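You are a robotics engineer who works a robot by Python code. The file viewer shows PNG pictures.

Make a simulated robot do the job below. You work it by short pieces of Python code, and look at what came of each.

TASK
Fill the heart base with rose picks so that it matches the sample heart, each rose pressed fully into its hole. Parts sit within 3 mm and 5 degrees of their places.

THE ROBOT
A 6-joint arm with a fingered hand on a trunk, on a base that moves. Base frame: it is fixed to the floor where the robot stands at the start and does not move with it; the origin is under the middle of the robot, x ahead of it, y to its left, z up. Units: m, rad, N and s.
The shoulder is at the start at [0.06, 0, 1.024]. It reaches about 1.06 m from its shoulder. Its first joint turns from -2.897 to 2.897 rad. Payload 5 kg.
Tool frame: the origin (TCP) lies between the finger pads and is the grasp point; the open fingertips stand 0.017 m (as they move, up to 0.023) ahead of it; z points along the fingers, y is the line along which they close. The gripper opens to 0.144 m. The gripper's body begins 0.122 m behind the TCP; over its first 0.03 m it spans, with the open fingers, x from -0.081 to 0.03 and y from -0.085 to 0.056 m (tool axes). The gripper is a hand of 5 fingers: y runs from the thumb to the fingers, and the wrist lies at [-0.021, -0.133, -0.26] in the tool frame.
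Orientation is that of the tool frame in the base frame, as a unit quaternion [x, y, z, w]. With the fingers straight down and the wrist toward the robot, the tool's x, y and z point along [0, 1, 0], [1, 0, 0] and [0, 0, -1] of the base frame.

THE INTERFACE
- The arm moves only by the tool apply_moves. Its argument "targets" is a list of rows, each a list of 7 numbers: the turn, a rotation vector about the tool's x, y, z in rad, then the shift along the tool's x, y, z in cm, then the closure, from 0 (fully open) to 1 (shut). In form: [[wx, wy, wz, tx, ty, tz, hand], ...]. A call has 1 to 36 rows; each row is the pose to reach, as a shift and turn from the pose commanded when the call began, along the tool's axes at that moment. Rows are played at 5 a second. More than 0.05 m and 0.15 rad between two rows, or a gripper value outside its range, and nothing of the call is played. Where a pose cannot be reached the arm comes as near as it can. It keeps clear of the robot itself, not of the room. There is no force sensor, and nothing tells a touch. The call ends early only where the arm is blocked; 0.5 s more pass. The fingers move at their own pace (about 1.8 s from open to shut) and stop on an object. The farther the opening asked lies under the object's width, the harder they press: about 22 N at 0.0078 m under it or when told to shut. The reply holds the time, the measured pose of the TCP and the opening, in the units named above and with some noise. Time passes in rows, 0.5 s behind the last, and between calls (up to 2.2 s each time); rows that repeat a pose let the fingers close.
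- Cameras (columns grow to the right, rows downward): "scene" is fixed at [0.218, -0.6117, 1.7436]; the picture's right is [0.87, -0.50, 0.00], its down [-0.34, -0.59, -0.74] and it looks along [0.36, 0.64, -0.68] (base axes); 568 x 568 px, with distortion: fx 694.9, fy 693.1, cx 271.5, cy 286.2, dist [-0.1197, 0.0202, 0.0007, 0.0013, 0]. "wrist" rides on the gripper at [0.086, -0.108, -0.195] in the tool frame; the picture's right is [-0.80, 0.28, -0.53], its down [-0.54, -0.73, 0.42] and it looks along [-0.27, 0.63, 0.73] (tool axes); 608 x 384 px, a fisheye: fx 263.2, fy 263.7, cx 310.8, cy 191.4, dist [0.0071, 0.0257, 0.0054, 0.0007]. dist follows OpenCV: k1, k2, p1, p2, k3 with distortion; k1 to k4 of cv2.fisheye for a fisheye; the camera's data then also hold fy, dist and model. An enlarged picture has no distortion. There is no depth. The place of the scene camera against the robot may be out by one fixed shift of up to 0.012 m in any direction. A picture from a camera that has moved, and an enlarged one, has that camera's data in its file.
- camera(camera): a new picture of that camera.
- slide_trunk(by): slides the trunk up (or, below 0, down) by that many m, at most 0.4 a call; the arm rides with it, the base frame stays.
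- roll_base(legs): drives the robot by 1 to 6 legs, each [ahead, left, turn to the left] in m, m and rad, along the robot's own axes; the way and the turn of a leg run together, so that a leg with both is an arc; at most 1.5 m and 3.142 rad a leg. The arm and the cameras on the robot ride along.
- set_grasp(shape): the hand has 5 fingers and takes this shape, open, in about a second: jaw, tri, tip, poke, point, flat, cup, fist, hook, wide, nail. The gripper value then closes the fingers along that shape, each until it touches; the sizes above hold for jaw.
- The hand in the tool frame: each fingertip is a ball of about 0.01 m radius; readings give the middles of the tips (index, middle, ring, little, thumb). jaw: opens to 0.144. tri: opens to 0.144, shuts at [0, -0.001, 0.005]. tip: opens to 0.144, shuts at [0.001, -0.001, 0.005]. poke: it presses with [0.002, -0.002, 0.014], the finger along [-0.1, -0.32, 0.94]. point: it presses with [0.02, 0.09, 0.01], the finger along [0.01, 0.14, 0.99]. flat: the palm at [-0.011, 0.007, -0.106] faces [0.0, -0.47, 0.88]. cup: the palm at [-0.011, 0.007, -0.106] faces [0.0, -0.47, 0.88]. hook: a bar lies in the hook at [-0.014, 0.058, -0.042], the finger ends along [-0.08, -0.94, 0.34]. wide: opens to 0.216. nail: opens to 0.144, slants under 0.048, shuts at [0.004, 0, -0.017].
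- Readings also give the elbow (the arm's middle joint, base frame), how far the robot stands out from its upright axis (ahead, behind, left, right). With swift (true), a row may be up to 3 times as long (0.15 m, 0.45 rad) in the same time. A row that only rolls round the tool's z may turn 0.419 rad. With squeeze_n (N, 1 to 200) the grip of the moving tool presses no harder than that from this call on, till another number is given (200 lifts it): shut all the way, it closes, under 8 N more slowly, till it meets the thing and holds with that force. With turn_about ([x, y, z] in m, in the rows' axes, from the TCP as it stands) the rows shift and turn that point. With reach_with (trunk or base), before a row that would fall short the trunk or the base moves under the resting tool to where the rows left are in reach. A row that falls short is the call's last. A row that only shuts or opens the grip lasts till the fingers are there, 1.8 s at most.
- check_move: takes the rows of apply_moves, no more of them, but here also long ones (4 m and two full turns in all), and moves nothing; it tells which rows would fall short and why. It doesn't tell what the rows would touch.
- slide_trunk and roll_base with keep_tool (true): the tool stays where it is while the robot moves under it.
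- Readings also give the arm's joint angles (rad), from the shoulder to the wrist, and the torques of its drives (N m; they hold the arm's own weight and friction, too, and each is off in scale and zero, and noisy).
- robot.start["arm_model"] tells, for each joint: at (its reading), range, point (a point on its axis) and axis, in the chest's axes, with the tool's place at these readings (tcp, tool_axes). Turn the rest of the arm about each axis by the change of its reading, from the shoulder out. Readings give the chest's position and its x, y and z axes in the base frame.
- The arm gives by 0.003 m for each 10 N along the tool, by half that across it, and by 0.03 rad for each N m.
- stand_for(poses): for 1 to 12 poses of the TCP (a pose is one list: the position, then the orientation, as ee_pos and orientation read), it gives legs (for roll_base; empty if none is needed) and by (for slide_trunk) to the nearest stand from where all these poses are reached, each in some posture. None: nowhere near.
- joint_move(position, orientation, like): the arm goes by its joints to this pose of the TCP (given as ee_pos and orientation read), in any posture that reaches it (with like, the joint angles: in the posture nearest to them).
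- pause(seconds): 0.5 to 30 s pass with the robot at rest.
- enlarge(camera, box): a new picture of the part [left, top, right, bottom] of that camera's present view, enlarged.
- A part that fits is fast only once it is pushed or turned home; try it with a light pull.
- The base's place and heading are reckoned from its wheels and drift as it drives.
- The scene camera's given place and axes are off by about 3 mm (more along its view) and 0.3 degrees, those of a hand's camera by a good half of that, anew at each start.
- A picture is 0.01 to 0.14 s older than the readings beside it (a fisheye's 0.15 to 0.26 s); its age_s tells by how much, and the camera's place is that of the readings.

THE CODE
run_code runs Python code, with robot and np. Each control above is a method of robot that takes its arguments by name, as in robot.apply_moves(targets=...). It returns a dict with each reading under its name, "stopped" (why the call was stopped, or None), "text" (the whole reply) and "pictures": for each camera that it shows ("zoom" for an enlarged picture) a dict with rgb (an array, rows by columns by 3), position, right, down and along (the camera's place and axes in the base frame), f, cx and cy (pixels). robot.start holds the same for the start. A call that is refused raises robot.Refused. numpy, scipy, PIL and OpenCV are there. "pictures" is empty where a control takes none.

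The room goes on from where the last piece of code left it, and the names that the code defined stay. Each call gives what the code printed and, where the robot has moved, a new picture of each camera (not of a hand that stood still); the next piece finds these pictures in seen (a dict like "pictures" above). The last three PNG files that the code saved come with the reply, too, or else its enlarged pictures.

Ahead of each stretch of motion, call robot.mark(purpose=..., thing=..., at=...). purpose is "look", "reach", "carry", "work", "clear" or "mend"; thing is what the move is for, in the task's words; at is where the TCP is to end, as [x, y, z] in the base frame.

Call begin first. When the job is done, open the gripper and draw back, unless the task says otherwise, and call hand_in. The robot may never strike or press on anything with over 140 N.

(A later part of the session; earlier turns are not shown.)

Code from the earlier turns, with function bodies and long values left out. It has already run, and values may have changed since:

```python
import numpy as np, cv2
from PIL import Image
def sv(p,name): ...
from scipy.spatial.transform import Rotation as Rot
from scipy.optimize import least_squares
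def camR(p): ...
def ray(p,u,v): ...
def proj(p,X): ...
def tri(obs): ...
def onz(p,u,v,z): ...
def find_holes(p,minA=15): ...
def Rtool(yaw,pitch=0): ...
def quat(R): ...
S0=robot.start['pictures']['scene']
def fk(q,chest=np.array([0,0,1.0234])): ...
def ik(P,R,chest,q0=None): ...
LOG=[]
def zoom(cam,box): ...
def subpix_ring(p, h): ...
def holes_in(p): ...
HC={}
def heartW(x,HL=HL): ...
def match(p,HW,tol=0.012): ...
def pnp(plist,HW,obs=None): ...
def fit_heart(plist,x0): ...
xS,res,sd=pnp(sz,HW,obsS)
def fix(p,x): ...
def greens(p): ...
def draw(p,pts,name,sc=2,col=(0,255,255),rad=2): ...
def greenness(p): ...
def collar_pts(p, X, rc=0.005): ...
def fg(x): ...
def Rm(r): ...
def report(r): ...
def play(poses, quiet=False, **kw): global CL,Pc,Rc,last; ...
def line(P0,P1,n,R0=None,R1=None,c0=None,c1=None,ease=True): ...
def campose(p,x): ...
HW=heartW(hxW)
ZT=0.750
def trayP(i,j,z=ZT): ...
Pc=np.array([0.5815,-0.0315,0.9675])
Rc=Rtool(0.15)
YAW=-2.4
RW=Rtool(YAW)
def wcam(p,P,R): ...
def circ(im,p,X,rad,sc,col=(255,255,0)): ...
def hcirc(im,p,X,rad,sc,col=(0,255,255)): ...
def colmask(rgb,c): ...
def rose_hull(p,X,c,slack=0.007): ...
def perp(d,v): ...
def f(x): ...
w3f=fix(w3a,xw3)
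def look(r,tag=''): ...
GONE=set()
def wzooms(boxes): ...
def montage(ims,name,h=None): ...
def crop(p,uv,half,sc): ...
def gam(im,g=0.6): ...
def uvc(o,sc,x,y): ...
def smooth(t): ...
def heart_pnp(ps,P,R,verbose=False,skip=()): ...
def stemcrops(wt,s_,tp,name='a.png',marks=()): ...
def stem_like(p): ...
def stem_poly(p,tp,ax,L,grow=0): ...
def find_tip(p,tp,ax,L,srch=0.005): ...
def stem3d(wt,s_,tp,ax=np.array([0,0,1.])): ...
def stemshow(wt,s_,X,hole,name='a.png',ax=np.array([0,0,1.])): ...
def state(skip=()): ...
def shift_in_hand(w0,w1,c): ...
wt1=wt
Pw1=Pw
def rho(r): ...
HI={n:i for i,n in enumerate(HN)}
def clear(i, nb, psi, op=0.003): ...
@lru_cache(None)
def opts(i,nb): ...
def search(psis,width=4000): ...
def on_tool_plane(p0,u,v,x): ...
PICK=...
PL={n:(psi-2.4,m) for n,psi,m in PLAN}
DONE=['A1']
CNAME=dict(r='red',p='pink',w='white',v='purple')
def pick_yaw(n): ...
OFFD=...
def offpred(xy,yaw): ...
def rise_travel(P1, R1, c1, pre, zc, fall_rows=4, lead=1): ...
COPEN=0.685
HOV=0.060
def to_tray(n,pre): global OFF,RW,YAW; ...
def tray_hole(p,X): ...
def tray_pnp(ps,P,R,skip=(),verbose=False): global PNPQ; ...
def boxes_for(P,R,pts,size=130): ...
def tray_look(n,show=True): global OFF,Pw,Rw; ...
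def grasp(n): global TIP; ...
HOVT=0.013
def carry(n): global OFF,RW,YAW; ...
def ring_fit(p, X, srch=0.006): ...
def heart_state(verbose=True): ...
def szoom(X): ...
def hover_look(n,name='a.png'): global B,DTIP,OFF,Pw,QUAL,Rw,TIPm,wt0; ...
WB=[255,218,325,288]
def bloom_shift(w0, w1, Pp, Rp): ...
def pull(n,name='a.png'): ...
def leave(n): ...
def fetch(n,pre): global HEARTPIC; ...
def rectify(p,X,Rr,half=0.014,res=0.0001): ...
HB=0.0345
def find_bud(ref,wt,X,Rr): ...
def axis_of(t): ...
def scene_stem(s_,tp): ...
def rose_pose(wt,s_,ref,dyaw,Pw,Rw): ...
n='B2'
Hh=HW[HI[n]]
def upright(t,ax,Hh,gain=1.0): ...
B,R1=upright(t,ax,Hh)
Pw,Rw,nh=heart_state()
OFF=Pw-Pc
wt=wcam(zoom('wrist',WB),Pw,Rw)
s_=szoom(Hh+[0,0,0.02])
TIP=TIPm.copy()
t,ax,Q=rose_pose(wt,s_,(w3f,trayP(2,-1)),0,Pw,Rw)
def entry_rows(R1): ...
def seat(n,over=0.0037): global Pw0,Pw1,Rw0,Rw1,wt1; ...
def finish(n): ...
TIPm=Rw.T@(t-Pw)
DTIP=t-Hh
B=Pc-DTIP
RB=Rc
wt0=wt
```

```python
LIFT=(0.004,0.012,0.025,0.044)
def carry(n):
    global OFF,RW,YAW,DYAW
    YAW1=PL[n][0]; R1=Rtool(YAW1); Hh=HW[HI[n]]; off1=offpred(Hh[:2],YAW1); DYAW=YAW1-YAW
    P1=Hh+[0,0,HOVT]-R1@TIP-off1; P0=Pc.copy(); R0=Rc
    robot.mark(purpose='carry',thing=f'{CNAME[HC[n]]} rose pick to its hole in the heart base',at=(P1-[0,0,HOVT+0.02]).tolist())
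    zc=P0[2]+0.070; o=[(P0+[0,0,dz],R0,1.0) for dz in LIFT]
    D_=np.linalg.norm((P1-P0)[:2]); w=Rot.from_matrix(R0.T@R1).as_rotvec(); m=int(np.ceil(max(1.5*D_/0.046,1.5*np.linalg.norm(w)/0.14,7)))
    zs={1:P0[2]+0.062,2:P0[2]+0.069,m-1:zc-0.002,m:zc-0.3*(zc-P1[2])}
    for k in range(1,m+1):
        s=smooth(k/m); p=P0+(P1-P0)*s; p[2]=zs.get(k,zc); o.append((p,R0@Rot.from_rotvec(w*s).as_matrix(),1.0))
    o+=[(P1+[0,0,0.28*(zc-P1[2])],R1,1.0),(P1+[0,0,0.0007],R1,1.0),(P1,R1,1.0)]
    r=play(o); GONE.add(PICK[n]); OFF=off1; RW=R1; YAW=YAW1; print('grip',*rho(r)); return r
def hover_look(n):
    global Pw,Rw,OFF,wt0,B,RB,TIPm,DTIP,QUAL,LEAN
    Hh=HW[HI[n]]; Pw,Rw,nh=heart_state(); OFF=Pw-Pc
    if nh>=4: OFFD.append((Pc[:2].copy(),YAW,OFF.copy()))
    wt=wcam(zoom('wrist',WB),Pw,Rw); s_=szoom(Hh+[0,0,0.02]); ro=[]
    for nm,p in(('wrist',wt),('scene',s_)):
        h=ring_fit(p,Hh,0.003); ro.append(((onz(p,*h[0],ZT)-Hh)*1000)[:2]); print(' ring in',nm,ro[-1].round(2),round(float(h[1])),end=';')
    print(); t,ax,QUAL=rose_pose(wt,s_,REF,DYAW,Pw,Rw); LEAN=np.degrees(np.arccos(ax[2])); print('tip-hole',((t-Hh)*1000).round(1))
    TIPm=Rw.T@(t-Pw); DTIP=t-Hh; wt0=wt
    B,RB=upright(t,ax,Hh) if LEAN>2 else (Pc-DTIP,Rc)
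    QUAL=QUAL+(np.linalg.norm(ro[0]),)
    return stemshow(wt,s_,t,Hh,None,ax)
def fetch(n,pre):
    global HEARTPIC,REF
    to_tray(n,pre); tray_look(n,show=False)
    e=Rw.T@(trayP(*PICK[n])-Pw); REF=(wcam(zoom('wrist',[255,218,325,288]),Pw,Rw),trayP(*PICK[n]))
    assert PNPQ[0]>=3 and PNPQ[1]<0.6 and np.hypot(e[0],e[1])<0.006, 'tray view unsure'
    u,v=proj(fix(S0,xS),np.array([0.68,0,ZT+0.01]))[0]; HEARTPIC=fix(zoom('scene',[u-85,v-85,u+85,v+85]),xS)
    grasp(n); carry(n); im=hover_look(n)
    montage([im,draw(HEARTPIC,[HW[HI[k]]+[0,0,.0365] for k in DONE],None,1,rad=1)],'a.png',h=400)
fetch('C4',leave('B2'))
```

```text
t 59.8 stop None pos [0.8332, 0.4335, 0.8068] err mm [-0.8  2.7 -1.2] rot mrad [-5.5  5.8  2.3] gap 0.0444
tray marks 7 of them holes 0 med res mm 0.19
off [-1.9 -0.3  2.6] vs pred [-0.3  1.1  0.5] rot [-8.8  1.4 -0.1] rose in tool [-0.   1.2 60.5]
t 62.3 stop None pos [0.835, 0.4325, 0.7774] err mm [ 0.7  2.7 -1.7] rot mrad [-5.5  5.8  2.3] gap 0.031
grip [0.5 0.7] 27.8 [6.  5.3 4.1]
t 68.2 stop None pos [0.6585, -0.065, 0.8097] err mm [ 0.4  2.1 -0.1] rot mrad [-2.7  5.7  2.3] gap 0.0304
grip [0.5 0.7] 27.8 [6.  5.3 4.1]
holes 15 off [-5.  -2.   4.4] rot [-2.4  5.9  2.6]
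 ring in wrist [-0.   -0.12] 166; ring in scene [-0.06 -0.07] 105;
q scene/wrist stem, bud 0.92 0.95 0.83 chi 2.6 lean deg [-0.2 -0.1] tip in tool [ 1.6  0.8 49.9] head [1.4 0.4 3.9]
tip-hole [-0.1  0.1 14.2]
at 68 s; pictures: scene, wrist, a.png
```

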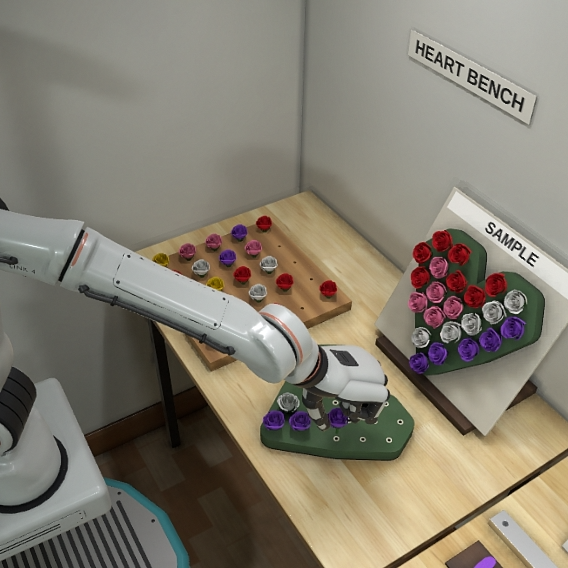

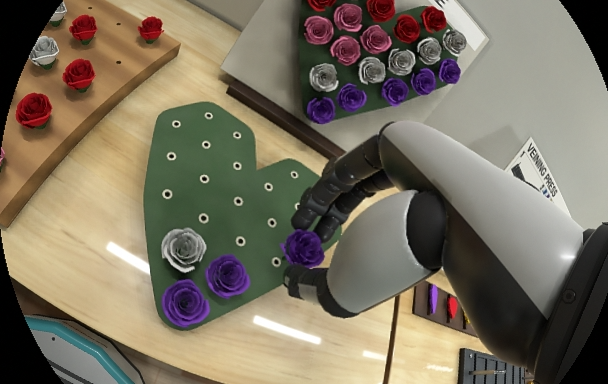

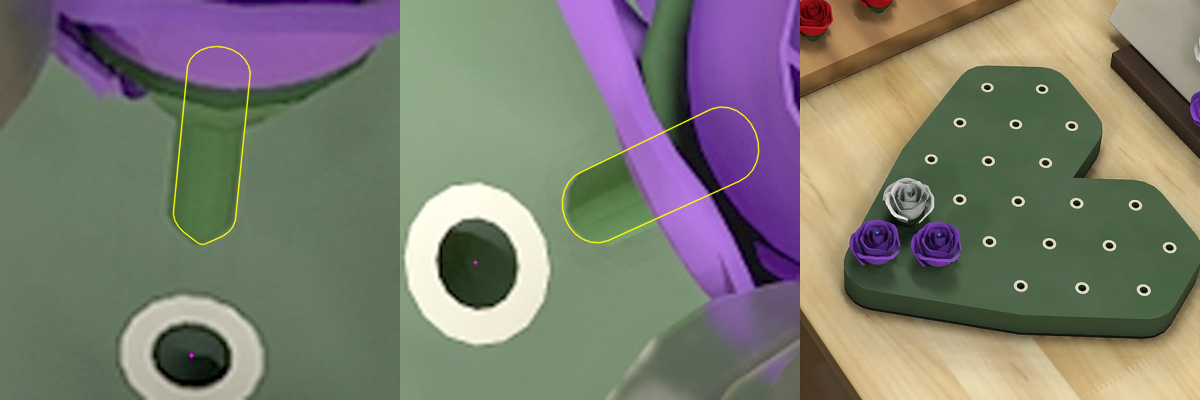

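```python
TRAYPICS=[]
_tp=tray_pnp
def tray_pnp(ps,P,R,skip=(),verbose=False):
    out=_tp(ps,P,R,skip,verbose); TRAYPICS.append((ps,out,set(GONE))); return out
finish('C4'); fetch('D4',leave('C4'))
import os; os.remove('b.png')
```

```text
t 70.1 stop None pos [0.6576, -0.0645, 0.776] err mm [-0.6  2.7  4.5] rot mrad [-8.4  3.   2.3] gap 0.0305
holes 14 off [-5.4 -1.1  8. ] rot [-5.   3.4  3.2]
tip if unslipped [ -0.3   0.8 -20.4] slip along/across mm, q [-0.67  0.19  0.99] arm give mm 3.6
t 71.4 stop None pos [0.658, -0.0649, 0.7784] err mm [-0.2  2.3 -1.2] rot mrad [-4.2  4.3 -0.5] gap 0.0302
holes 14 off [-4.9 -0.8  2.3] rot [-1.   5.4  2.4]
hand rose 2.4 mm; fingers slid [2.24 0.84 0.96] => rose rose 0.2 grip [-0.4  0.6] 28.1 [6.6 5.7 4.6]
t 76.8 stop None pos [0.7703, 0.3667, 0.8063] err mm [-1.   3.1 -0.3] rot mrad [-4.4 -0.7  3.2] gap 0.0415
tray marks 9 of them holes 0 med res mm 0.25
off [-3.2 -0.7  3.3] vs pred [-0.4 -0.7 -0.1] rot [-6.4  2.7  4.2] rose in tool [ 1.7  1.  59.9]
t 78.9 stop None pos [0.772, 0.3676, 0.7762] err mm [ 0.3  3.3 -2.2] rot mrad [-4.4 -0.7  3.2] gap 0.0306
grip [-1.4 -0.4] 28.3 [5.6 4.9 4. ]
t 84.2 stop None pos [0.6976, -0.0435, 0.811] err mm [-0.4  1.8  1.4] rot mrad [-6.7  2.6  0.4] gap 0.0288
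grip [-2.2 -0.2] 27.3 [6.2 4.6 3.5]
holes 14 off [-4.7 -1.9  4.1] rot [-10.7   4.8  -2.1]
 ring in wrist [-0.01 -0.08] 133; ring in scene [0.01 0.07] 109;
q scene/wrist stem, bud 0.92 0.94 0.82 chi 2.3 lean deg [ 0.3 -0.9] tip in tool [ 0.7 -0.5 50. ] head [-0.4 -0.1  4. ]
tip-hole [-0.8  0.1 13.7]
at 84 s; pictures: scene, wrist, a.png
```

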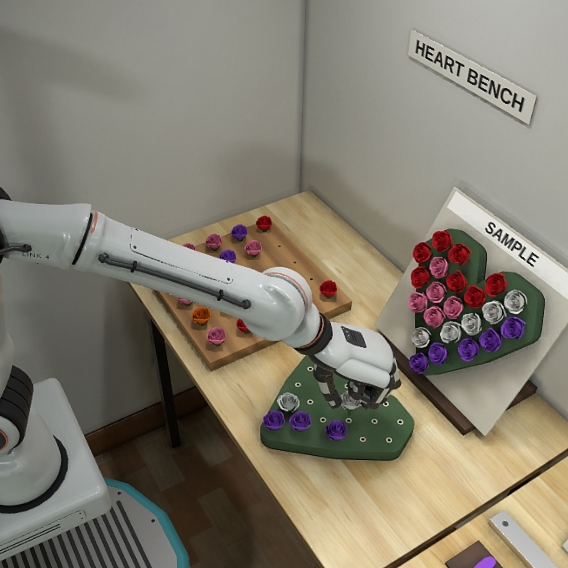

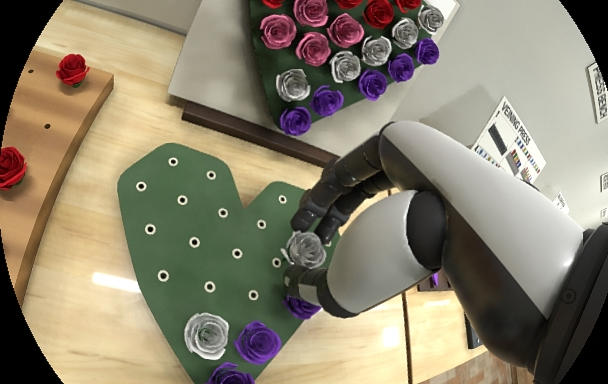

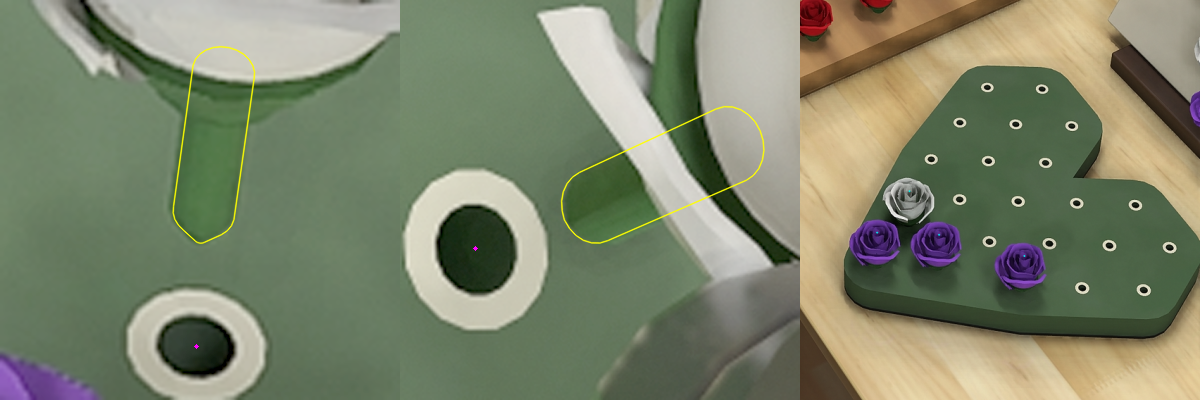

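```python
ps,(P_,R_),G_=TRAYPICS[-1]; tiles=[]
for p0 in ps:
    p=wcam(p0,P_,R_)
    for ij in G_:
        uv=proj(p,trayP(*ij))[0]
        if uv.min()>0 and uv.max()<608:
            im,o=crop(p,uv,60,2); tiles.append(im); print(ij,uv.round(),tray_hole(p,trayP(*ij)),np.median(im.reshape(-1,3),0))
print(len(ps)); montage(tiles[:6],'a.png',h=200)
```

```text
(2, 1) [534. 250.] None [137. 104.  71.]
(1, -2) [498. 167.] None [119. 119. 108.]
(2, -1) [182. 178.] None [39. 37. 34.]
(2, 0) [  6. 133.] None [117.  89.  58.]
(1, -2) [349. 401.] None [117. 117. 105.]
(2, -1) [504. 342.] None [36. 34. 32.]
(2, 1) [ 93. 236.] None [149. 114.  78.]
(2, 0) [320. 294.] None [125.  95.  62.]
(1, -2) [187.  93.] None [102. 102.  92.]
7
at 84 s; pictures: a.png
```

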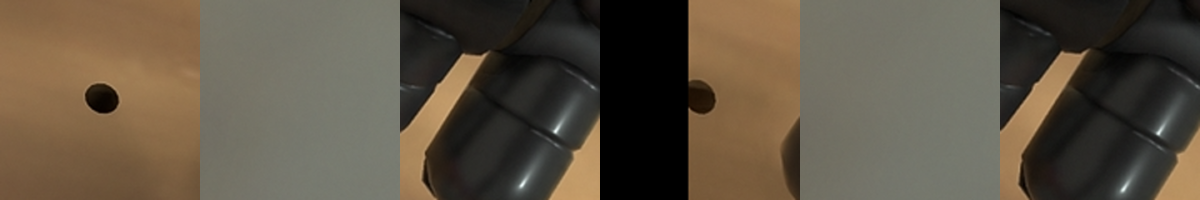

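```python
def tray_hole(p,X,dbg=False):
    uv=proj(p,X)[0]; dist=(X-p['position'])@p['along']
    if dist<0.05: return None
    t=np.linspace(0,2*np.pi,30); c=np.c_[np.cos(t),np.sin(t),0*t]; ring=proj(p,X+0.011*c); A0=cv2.contourArea(proj(p,X+0.003*c).astype(np.float32))
    H_,W_=p['rgb'].shape[:2]
    if ring.min()<1 or ring[:,0].max()>W_-2 or ring[:,1].max()>H_-2: return None
    roi=np.zeros((H_,W_),np.uint8); cv2.fillPoly(roi,[ring.round().astype(np.int32)],1)
    g=cv2.GaussianBlur(p['rgb'][...,0].astype(np.float32),(0,0),0.6); med=np.median(g[roi>0]); mc=np.median(p['rgb'][roi>0],0)
    if not(mc[0]>1.15*mc[1] and mc[1]>1.15*mc[2]): return None
    m=((g<0.66*med)&(roi>0)).astype(np.uint8); cs,_=cv2.findContours(m,cv2.RETR_EXTERNAL,cv2.CHAIN_APPROX_NONE); best=None
    for c_ in cs:
        h=cv2.convexHull(c_); A=cv2.contourArea(h)
        if dbg: print('  area ratio',round(A/A0,2))
        if 0.7*A0<A<1.4*A0 and cv2.contourArea(c_)>0.85*A:
            M=cv2.moments(h); best=(M['m10']/M['m00'],M['m01']/M['m00'])
    return best
for p0 in ps:
    p=wcam(p0,P_,R_)
    for ij in G_:
        h=tray_hole(p,trayP(*ij),True)
        if h: print(ij,((onz(p,*h,ZT)-trayP(*ij))*1000).round(2))
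GHm=dict(grip=0.0272,top=0.0295); TIPADJ=-0.0012
_g=grasp
def grasp(n):
    r=_g(n); TIP[2]+=TIPADJ; return r
```

```text
area ratio 1.14
(2, 1) [0.75 0.23 0.  ]
  area ratio 1.18
(2, 1) [0.68 0.13 0.  ]
  area ratio 1.15
(2, 0) [0.72 0.06 0.  ]
at 84 s; pictures: none, as the robot has not moved
```

```python
finish('D4'); fetch('D5',leave('D4')); os.remove('b.png')
```

```text
t 86.0 stop None pos [0.6994, -0.0438, 0.7755] err mm [0.6 1.6 3.6] rot mrad [-10.    0.3  -4. ] gap 0.029
holes 13 off [-4.9 -1.4  7.1] rot [-12.1   2.9  -2.1]
tip if unslipped [ -0.1   0.4 -21. ] slip along/across mm, q [-0.41  0.14  0.99] arm give mm 3.0
t 87.3 stop None pos [0.6989, -0.0419, 0.7795] err mm [0.1 3.5 0.2] rot mrad [-9.5  3.1 -2.4] gap 0.0306
holes 13 off [-4.5 -1.1  1.6] rot [-9.9  6.7 -2.2]
hand rose 2.0 mm; fingers slid [1.95 0.53 0.99] => rose rose 0.0 grip [-3.4 -0.3] 28.0 [6.2 5.8 4.2]
t 93.0 stop None pos [0.7049, 0.428, 0.8056] err mm [-0.3  2.7 -2.7] rot mrad [-3.7  1.5  1. ] gap 0.0442
tray marks 11 of them holes 2 med res mm 0.18
off [-1.1  1.4  2.8] vs pred [0.9 0.  1.2] rot [-0.6  6.1 -0.7] rose in tool [ 0.9  0.4 61.2]
t 95.5 stop None pos [0.7043, 0.4272, 0.7797] err mm [ 0.1  1.9 -0.2] rot mrad [-3.7  1.5  1. ] gap 0.032
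grip [0.5 0.9] 27.0 [6.3 6.4 3.8]
t 101.4 stop None pos [0.6949, -0.0874, 0.8115] err mm [-0.8  3.2  0.7] rot mrad [-4.7  3.7 -1. ] gap 0.0302
grip [0.  1.1] 26.6 [6.4 5.7 4.1]
holes 15 off [-4.8 -1.2  3.6] rot [1.4 5.9 0.7]
 ring in wrist [ 0.1  -0.04] 160; ring in scene [0.04 0.02] 105;
q scene/wrist stem, bud 0.93 0.35 0.76 chi 1.6 lean deg [-4.2 -0.7] tip in tool [ 1.9  4.1 51.4] head [2.3 0.5 5.8]
tip-hole [ 2.3  3.1 13. ]
at 101 s; pictures: scene, wrist, a.png
```

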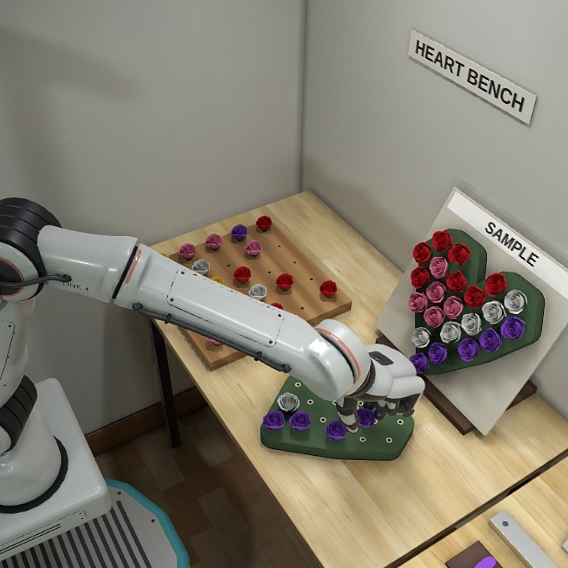

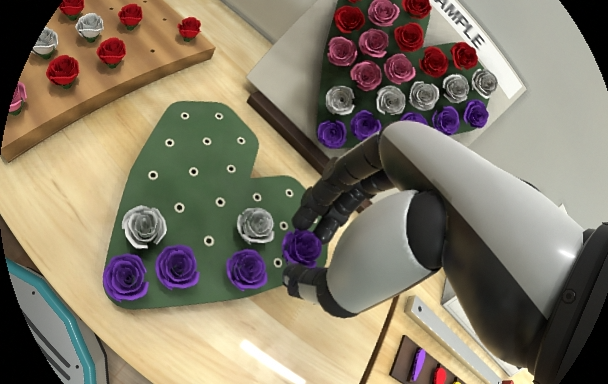

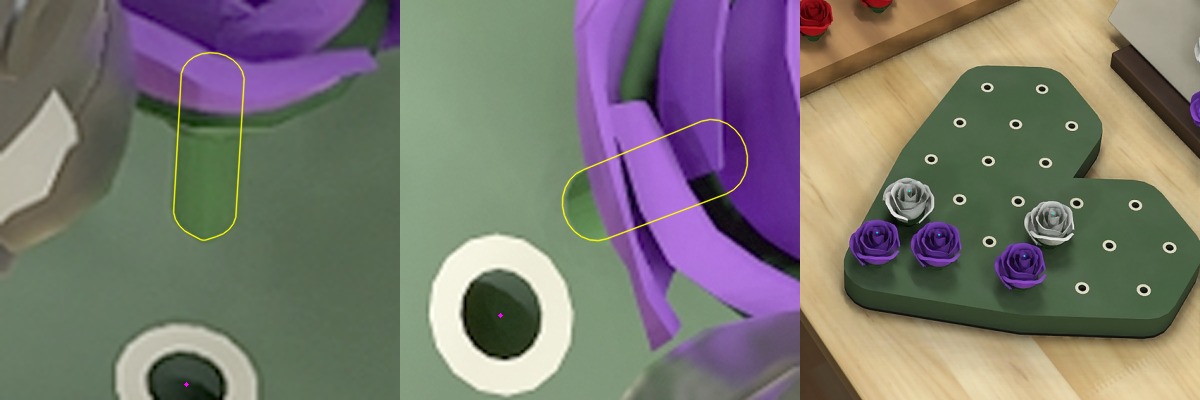

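```python
RCEN=np.array([-0.0012,0.0004,0.0246])
finish('D5'); fetch('C3',leave('D5')); os.remove('b.png')
```

```text
t 103.7 stop None pos [0.6984, -0.0921, 0.7779] err mm [1.3 0.9 4. ] rot mrad [-3.7  1.3 -2.1] gap 0.0304
holes 13 off [-4.2 -1.   6.1] rot [2.6 2.1 0.9]
tip if unslipped [  0.8   0.3 -21.5] slip along/across mm, q [0.11 0.31 0.97] arm give mm 2.5
t 105.0 stop None pos [0.6971, -0.0894, 0.7816] err mm [-0.   3.6  0.7] rot mrad [-2.4  2.9 -2.2] gap 0.0311
holes 13 off [-4.3 -0.7  2.4] rot [2.7 3.  1. ]
hand rose 3.3 mm; fingers slid [2.73 0.07 0.99] => rose rose 0.5 grip [ 1.3 -0.1] 28.6 [5.7 6.  4.2]
t 110.0 stop None pos [0.7065, 0.2983, 0.807] err mm [-1.   2.2 -0.5] rot mrad [-1.5  7.1 -0.9] gap 0.044
tray marks 15 of them holes 2 med res mm 0.19
off [-3.2  0.3  3.4] vs pred [-1.1 -0.3  0.9] rot [-2.1  4.4 -1. ] rose in tool [-0.2  2.  60.9]
t 112.7 stop None pos [0.7083, 0.2983, 0.779] err mm [-0.3  1.9 -0.3] rot mrad [-3.3  7.8 -0.9] gap 0.0314
grip [-0.2  1.7] 27.6 [5.5 5.3 3.9]
t 116.9 stop None pos [0.6598, -0.0224, 0.8113] err mm [0.1 0.8 0.4] rot mrad [-3.8  6.1 -2.5] gap 0.0303
grip [-0.9  1.7] 27.3 [5.5 5.3 4.1]
holes 8 off [-3.5 -0.8  3.6] rot [3.2 5.4 0. ]
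 ring in wrist [ 0.06 -0.01] 126; ring in scene [-0.05 -0.03] 99;
q scene/wrist stem, bud 0.11 0.93 0.91 chi 0.8 lean deg [ 0.2 -1.5] tip in tool [ 1.9  1.9 51.3] head [1.2 1.1 5.5]
tip-hole [ 0.4  1.7 13.2]
at 117 s; pictures: scene, wrist, a.png
```

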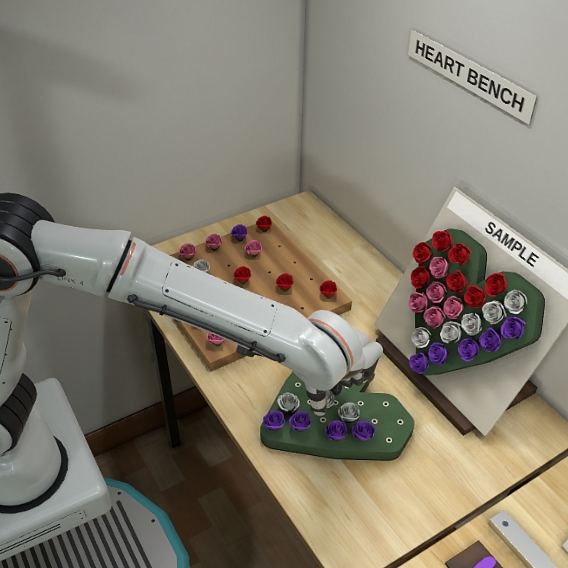

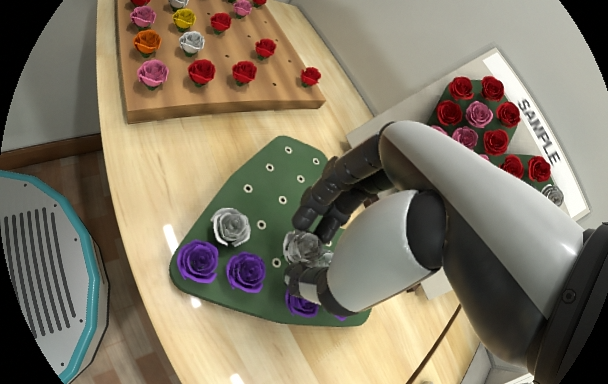

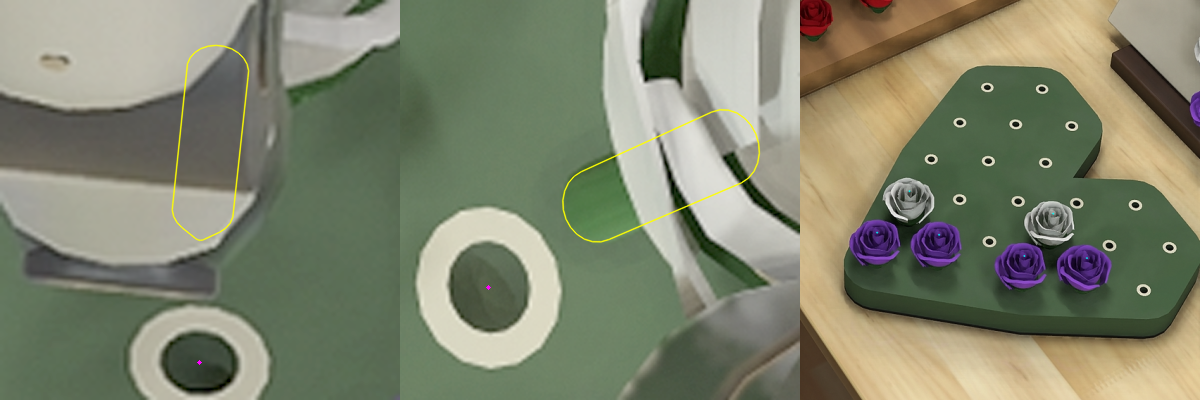

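```python
finish('C3'); fetch('D3',leave('C3')); os.remove('b.png')
```

```text
t 118.9 stop None pos [0.6596, -0.0219, 0.7774] err mm [0.4 3.  3.7] rot mrad [-5.4  2.5 -4.3] gap 0.0322
holes 7 off [-3.5 -0.1  6.8] rot [ 2.7  4.2 -0.1]
tip if unslipped [  0.1   0.7 -20.8] slip along/across mm, q [-0.51 -0.6   0.7 ] arm give mm 3.2
t 120.2 stop None pos [0.66, -0.0225, 0.7804] err mm [ 0.8  2.4 -1. ] rot mrad [-3.8  6.1 -2.5] gap 0.0328
holes 7 off [-3.1  0.5  1.7] rot [2.  5.4 0.1]
hand rose 2.6 mm; fingers slid [3.21 0.51 0.99] => rose rose -0.6 grip [0.  0.5] 28.4 [6.1 5.4 4. ]
t 125.7 stop None pos [0.7688, 0.432, 0.8047] err mm [-1.2  3.3 -2. ] rot mrad [-6.3  5.4  4.8] gap 0.0451
tray marks 10 of them holes 4 med res mm 0.36
off [-3.2 -0.9  0.8] vs pred [-0.5 -0.8 -2.5] rot [-11.7   5.5   0.8] rose in tool [ 2.1  1.1 57.5]
t 127.8 stop None pos [0.7693, 0.433, 0.78] err mm [-1.2  3.5 -1.9] rot mrad [-6.3  5.4  4.8] gap 0.0303
grip [ 1.2 -0.8] 27.0 [6.5 5.4 4.1]
t 133.3 stop None pos [0.6992, 0.0022, 0.8105] err mm [-0.3  2.9  0.2] rot mrad [-3.   7.7  4.8] gap 0.0
grip [-0.4  5.1] 12.1 [6.4 5.2 3.1]
holes 9 off [-5.3 -0.2  4. ] rot [-7.5  8.3  2.9]
 ring in wrist [-0.01 -0.14] 136; ring in scene [-0.02 -0.07] 83;
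q scene/wrist stem, bud 0.0 0.26 0.33 chi 0.0 lean deg [-0. -0.] tip in tool [ 0.7  0.7 51.3] head [0.3 0.5 5.5]
tip-hole [-0.8  1.2 13.1]
at 133 s; pictures: scene, wrist, a.png
```

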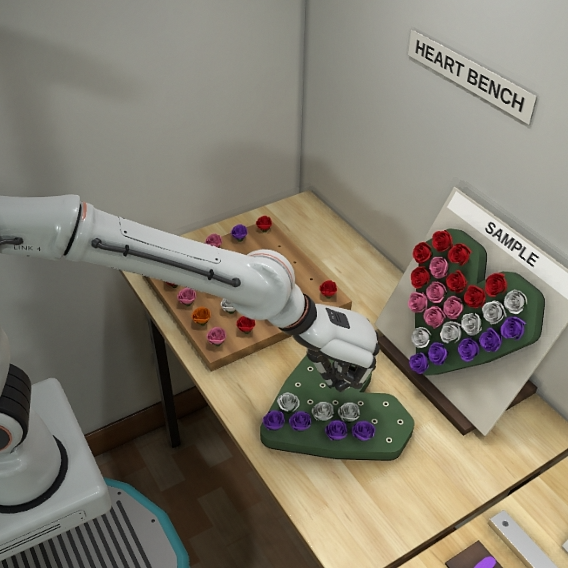

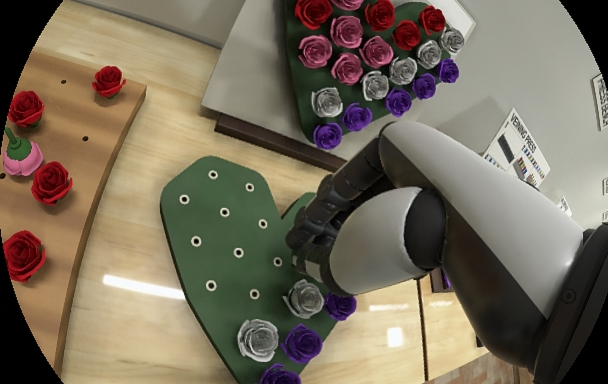

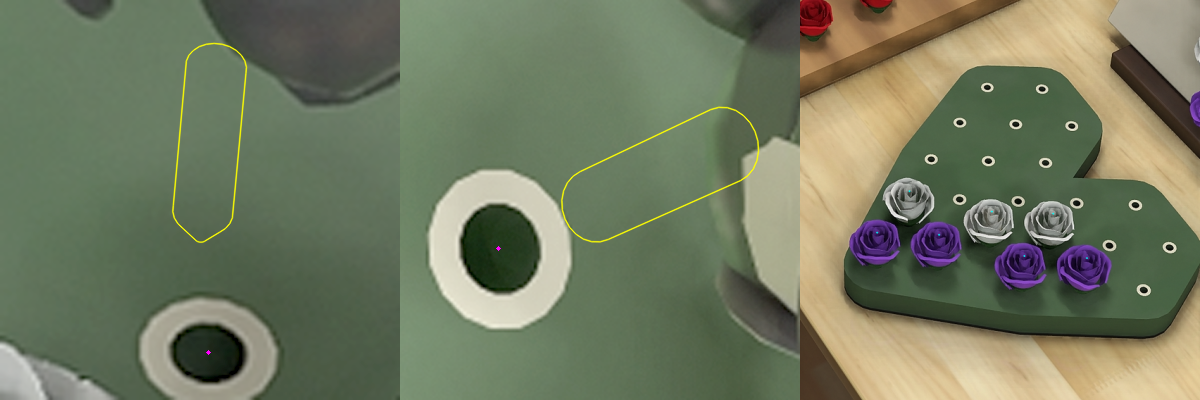

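```python
zd=wcam(zoom('wrist',[0,105,90,215]),Pw,Rw); print(zd['f'],zd['cx'],zd['cy'])
Wd=wcam(seen['wrist'],Pw,Rw)
print('head',onz(Wd,22,157,ZT+0.018).round(4),'stem tip z=.02,.04,.05',[onz(Wd,8,128,ZT+h).round(3) for h in(0.003,.02,.04,.055)])
print({k:trayP(*k).round(3)[:2].tolist() for k in[(0,-1),(1,-1),(0,-2),(0,0),(-1,-2),(1,-2)]})
sd=szoom(np.array([0.72,0.30,0.76]))
montage([zd['rgb'],sd['rgb'],cv2.resize(seen['wrist']['rgb'][90:220,0:100],None,fx=5,fy=5,interpolation=cv2.INTER_CUBIC)],'a.png',h=560)
for L in LOG[-5:]: print(L['time_s'],L['ee_pos'],L['fingertips'][0],L['fingertips'][1],L['fingertips'][4],L['trunk travel left (down, up)'])
```

```text
264.4 566.9 566.9
head [0.7231 0.2756 0.768 ] stem tip z=.02,.04,.05 [array([0.754, 0.319, 0.753]), array([0.745, 0.306, 0.77 ]), array([0.735, 0.29 , 0.79 ]), array([0.728, 0.278, 0.805])]
{(0, -1): [0.706, 0.298], (1, -1): [0.771, 0.299], (0, -2): [0.707, 0.233], (0, 0): [0.704, 0.363], (-1, -2): [0.642, 0.231], (1, -2): [0.772, 0.234]}
118.9 [0.6596, -0.0219, 0.7774] [0.0132, 0.0251, 0.0055] [-0.0123, 0.0256, 0.005] [0.0002, -0.0256, 0.0041] [-0.293, 0.297]
120.2 [0.66, -0.0225, 0.7804] [0.0131, 0.0258, 0.0061] [-0.0122, 0.0262, 0.0054] [-0.0001, -0.0279, 0.004] [-0.293, 0.297]
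125.7 [0.7688, 0.432, 0.8047] [0.0129, 0.0332, 0.0062] [-0.0117, 0.0321, 0.0058] [0.0008, -0.0337, 0.0041] [-0.293, 0.297]
127.8 [0.7693, 0.433, 0.78] [0.0119, 0.024, 0.0065] [-0.012, 0.0228, 0.0054] [0.0003, -0.0278, 0.0041] [-0.293, 0.297]
133.3 [0.6992, 0.0022, 0.8105] [0.0116, 0.0049, 0.0064] [-0.0125, 0.005, 0.0052] [0.0005, -0.0069, 0.0031] [-0.293, 0.297]
at 133 s; pictures: a.png
```

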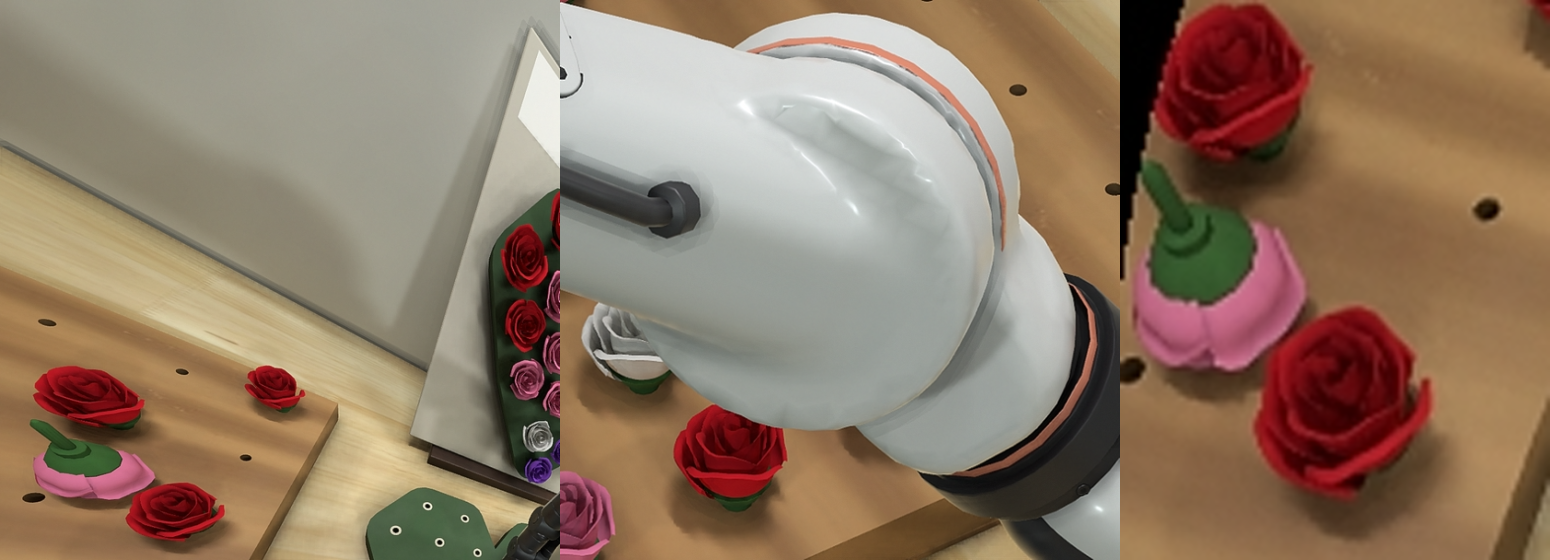

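```python
GHm=dict(grip=0.0238,top=0.0245); TIPADJ=-0.0005
PICK.update(D3=(0,2),D2=(-1,2),D1=(1,-1),E4=(0,-2),F3=(0,0),E3=(-1,-2),E1=(2,-2),F1=(2,2),F2=(-2,1))
ORDER=DONE[1:]+['D3','C2','D2','C1','D1','E4','E5','E6','F4','F3','E3','E2','E1','F1','F2']
YAWFIX={(1,-1):-19.4,(0,-2):-19.4}
def pick_yaw(n):
    i,j=PICK[n]
    if (i,j) in YAWFIX: return YAWFIX[(i,j)]
    return PL[n][0] if ((i==2 or (i+1,j) in GONE) and j<2) else 46.0
ZTRAV=0.092; ZLIFT=0.088; LIFT=(0.004,0.012,0.026,0.048)
def to_tray(n,pre,purpose='reach'):
    global OFF,RW,YAW
    ij=PICK[n]; YAW=pick_yaw(n); R1=Rtool(YAW); T=trayP(*ij); off1=offpred(T[:2],YAW)
    P1=T+[0,0,HOV]-R1@np.array([0.0005,0.0008,0])-off1
    robot.mark(purpose=purpose,thing=f'{CNAME[HC[n]]} rose pick in the tray',at=(P1-[0,0,HOV-0.029]).tolist())
    path=rise_travel(P1,R1,COPEN,pre,ZT+ZTRAV-off1[2],fall_rows=3)
    r=play(path); OFF=off1; RW=R1; return r
def carry(n):
    global OFF,RW,YAW,DYAW
    YAW1=PL[n][0]; R1=Rtool(YAW1); Hh=HW[HI[n]]; off1=offpred(Hh[:2],YAW1); DYAW=YAW1-YAW
    P1=Hh+[0,0,HOVT]-R1@TIP-off1; P0=Pc.copy(); R0=Rc
    robot.mark(purpose='carry',thing=f'{CNAME[HC[n]]} rose pick to its hole in the heart base',at=(P1-[0,0,HOVT+0.02]).tolist())
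    zc=P0[2]+ZLIFT; o=[(P0+[0,0,dz],R0,1.0) for dz in LIFT]
    D_=np.linalg.norm((P1-P0)[:2]); w=Rot.from_matrix(R0.T@R1).as_rotvec(); m=int(np.ceil(max(1.5*D_/0.044,1.5*np.linalg.norm(w)/0.14,7)))
    zs={1:P0[2]+0.072,2:zc-0.003,m-2:zc-0.002,m-1:zc-0.009,m:P1[2]+0.030}
    for k in range(1,m+1):
        s=smooth(k/m); p=P0+(P1-P0)*s; p[2]=zs.get(k,zc); o.append((p,R0@Rot.from_rotvec(w*s).as_matrix(),1.0))
    o+=[(P1+[0,0,0.011],R1,1.0),(P1+[0,0,0.0007],R1,1.0),(P1,R1,1.0)]
    r=play(o); GONE.add(PICK[n]); OFF=off1; RW=R1; YAW=YAW1; print('grip',*rho(r)); return r
n='D3'; to_tray(n,[(Pc+[0,0,0.008],Rc,0.92)],'mend'); tray_look(n,show=False)
REF=(wcam(zoom('wrist',WB),Pw,Rw),trayP(*PICK[n]))
sd=szoom(np.array([0.725,0.277,0.775])); im,od=crop(sd,proj(sd,np.array([0.725,0.277,0.775]))[0],110,3); print(od)
montage([im,REF[0]['rgb']],'a.png',h=660)
```

```text
t 138.2 stop None pos [0.7035, 0.4939, 0.8065] err mm [ 0.1  3.4 -1.2] rot mrad [-5.6  2.2 -0.9] gap 0.045
tray marks 9 of them holes 4 med res mm 0.1
off [-1.7  1.   1.6] vs pred [-0.2 -0.3 -0.7] rot [ 0.9  2.1 -0.5] rose in tool [ 0.4  1.2 59.3]
(174, 175)
at 138 s; pictures: scene, wrist, a.png
```

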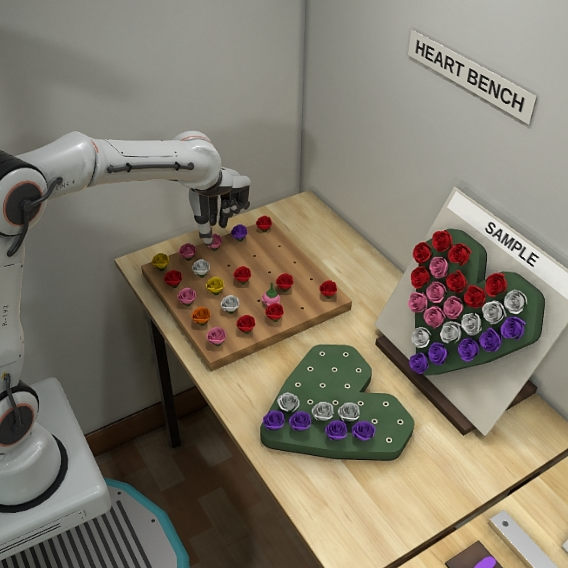

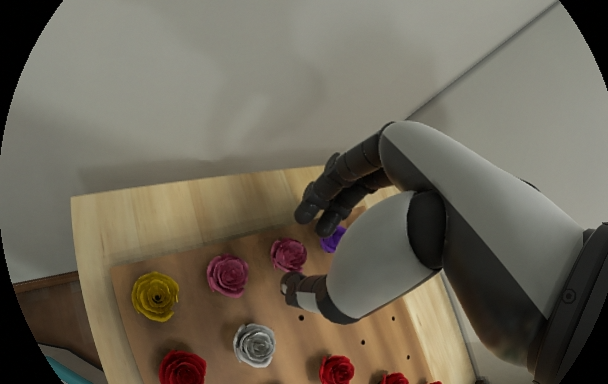

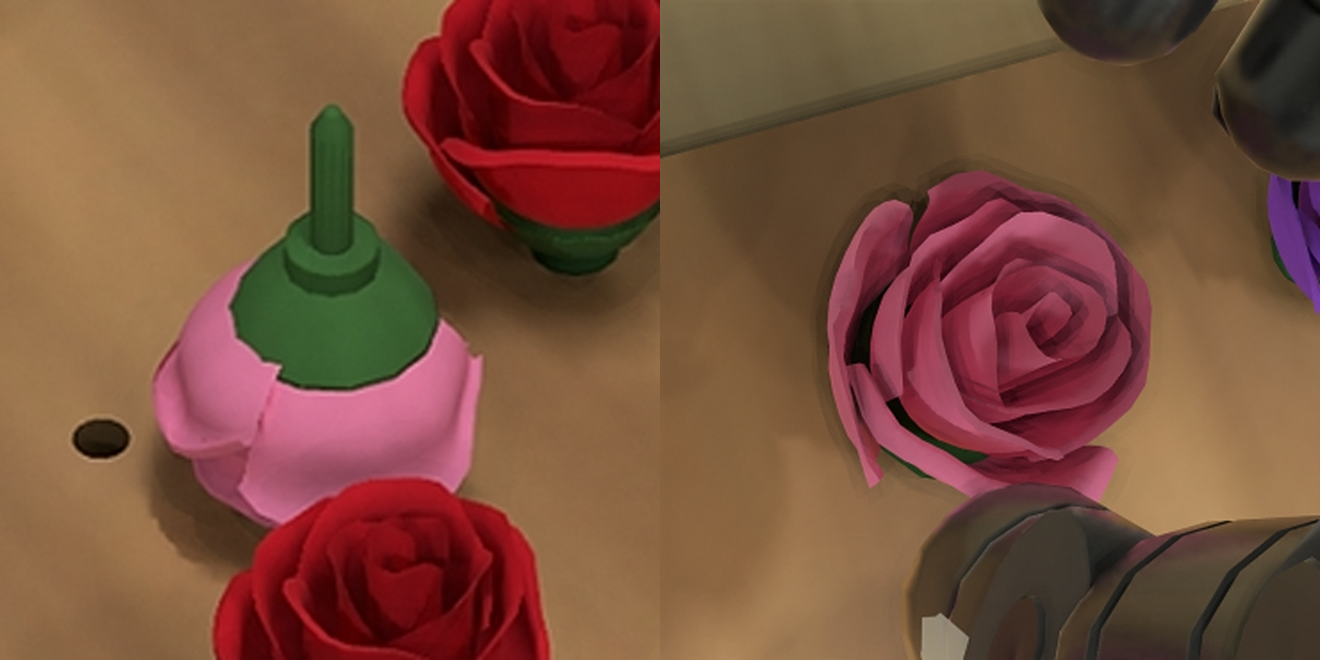

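```python
k=608/560
tipI,e=tri([(sd,*uvc(od,3,332,107)),(zd,33*k,422*k)]); print('tip',tipI.round(4),np.round(e,4))
colI,e=tri([(sd,*uvc(od,3,332,246)),(zd,63*k,444*k)]); print('collar face',colI.round(4),np.round(e,4))
tipI,e=tri([(sd,*uvc(od,3,332,107)),(Wd,5.9,127.2)]); print('tip',tipI.round(4),np.round(e,4))
colI,e=tri([(sd,*uvc(od,3,332,246)),(Wd,14.4,141.0)]); print('collar face',colI.round(4),np.round(e,4))
im=draw(sd,[tipI],None,3)
for h,rad in((colI[2]-ZT,0.005),(0,0.018),(0.01,0.018)): hcirc(im,sd,np.r_[colI[:2],ZT+h],rad,3)
Image.fromarray(im[od[1]*3:od[1]*3+660,od[0]*3:od[0]*3+660]).resize((400,400)).save('a.png')
```

```text
tip [0.7207 0.27   0.8166] [0.0002 0.0002]
collar face [0.7312 0.2875 0.7771] [0.0003 0.0003]
tip [0.7226 0.2723 0.8143] [0.0004 0.0004]
collar face [0.727  0.2796 0.7855] [0.0006 0.0006]
at 138 s; pictures: a.png
```

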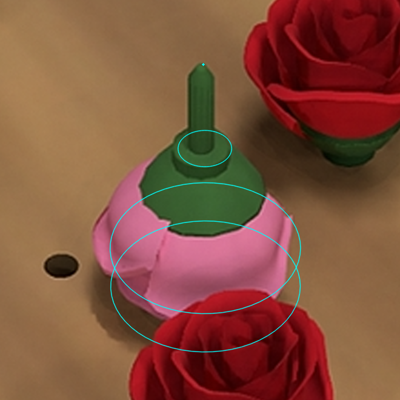

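```python
u,v=proj(fix(S0,xS),np.array([0.68,0,ZT+0.01]))[0]; HEARTPIC=fix(zoom('scene',[u-85,v-85,u+85,v+85]),xS)
grasp(n); carry(n); im=hover_look(n)
montage([im,draw(HEARTPIC,[HW[HI[k]]+[0,0,.0365] for k in DONE],None,1,rad=1)],'a.png',h=400)
```

```text
t 140.4 stop None pos [0.7037, 0.4941, 0.7757] err mm [ 0.1  3.4 -2. ] rot mrad [-3.   3.4 -0.9] gap 0.0318
grip [ 1.5 -0. ] 27.7 [6.3 4.6 3.5]
t 146.4 stop None pos [0.6999, 0.0021, 0.8081] err mm [0.3 3.1 0.6] rot mrad [-3.5  4.9  2. ] gap 0.0291
grip [1.9 0. ] 27.5 [6.3 6.3 3.7]
holes 9 off [-4.6 -0.7  4.1] rot [-7.3  7.8  1. ]
 ring in wrist [ 0.01 -0.09] 112; ring in scene [-0.01 -0.07] 77;
q scene/wrist stem, bud 0.93 0.91 0.87 chi 1.7 lean deg [0.1 0.1] tip in tool [ 2.5  0.4 49.4] head [2.2 0.2 6.3]
tip-hole [ 0.3  2.1 12.2]
at 146 s; pictures: scene, wrist, a.png
```

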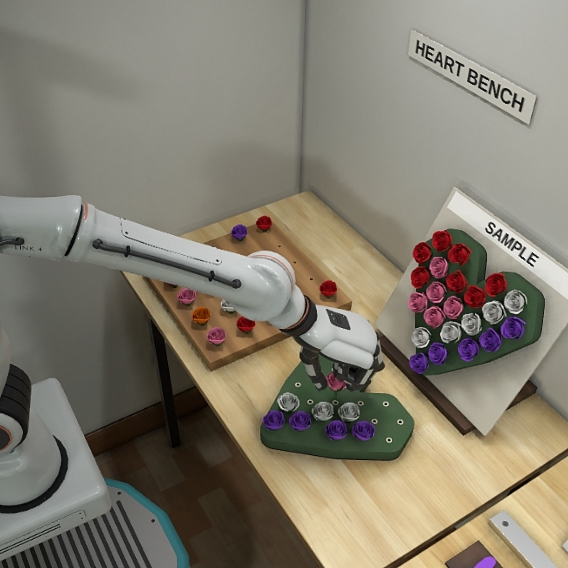

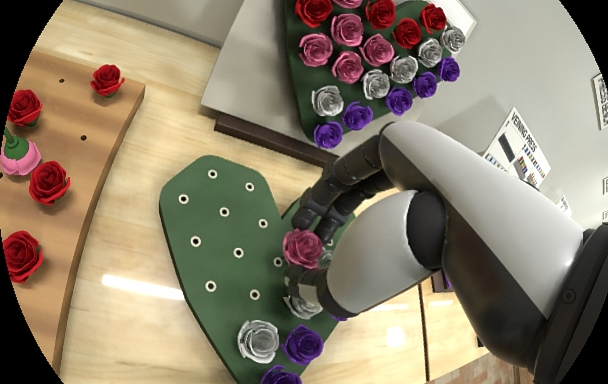

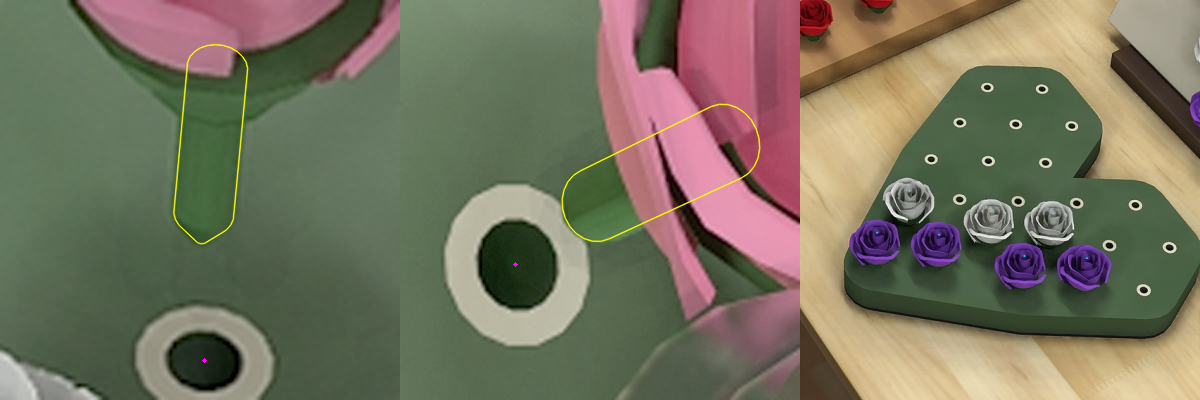

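```python
def leave(n):
    DONE.append(n); P0=Pc.copy()
    return [(P0,Rc,0.725),(P0+[0,0,0.012],Rc,0.715),(P0+[0,0,0.032],Rc,0.70)]
finish('D3'); fetch('C2',leave('D3')); os.remove('b.png')
```

```text
t 148.4 stop None pos [0.699, -0.0018, 0.7762] err mm [-0.3  1.3  4.8] rot mrad [-2.8  0.5  0.4] gap 0.0291
holes 9 off [-4.5 -0.8  7.3] rot [-8.9  4.2 -0.2]
tip if unslipped [  0.3  -0.2 -20.8] slip along/across mm, q [-0.62  0.08  0.99] arm give mm 3.2
t 149.7 stop None pos [0.7003, -0.0006, 0.7794] err mm [1.  2.5 0.3] rot mrad [-5.1  3.7  3.2] gap 0.0298
holes 8 off [-4.6 -1.3  2. ] rot [-7.3  6.7  0.9]
hand rose 2.5 mm; fingers slid [ 2.85 -0.32  0.99] => rose rose -0.4 grip [0.9 0.2] 28.4 [6.6 5.5 4.2]
t 154.1 stop None pos [0.5778, 0.2317, 0.807] err mm [-2.   3.6  0.5] rot mrad [-5.9  6.7 -2.7] gap 0.0445
tray marks 12 of them holes 5 med res mm 0.12
off [-4.9  1.2  4.6] vs pred [-1.7 -0.1  1.1] rot [-3.1  5.  -3.1] rose in tool [-0.7  2.4 61.1]
t 156.8 stop None pos [0.5809, 0.2308, 0.774] err mm [-0.6  2.6 -0.7] rot mrad [-5.9  6.7 -2.7] gap 0.03
grip [ 0.4 -0.1] 27.1 [5.7 4.8 3.5]
t 160.1 stop None pos [0.6604, 0.0243, 0.8084] err mm [-0.8  2.8  0.6] rot mrad [ 1.8 -0.8 -0.7] gap 0.03
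grip [ 0.4 -0.1] 27.1 [5.7 4.8 3.5]
holes 5 off [-3.2  0.8  4.5] rot [3.7 5.9 1. ]
 ring in wrist [ 0.07 -0.15] 129; ring in scene [-0.07 -0.04] 90;
q scene/wrist stem, bud 0.17 0.69 0.93 chi 0.3 lean deg [-0.6  0.5] tip in tool [-0.1  0.7 48.6] head [0.7 0.5 5.5]
tip-hole [ 0.9  0.7 13.7]
at 160 s; pictures: scene, wrist, a.png
```

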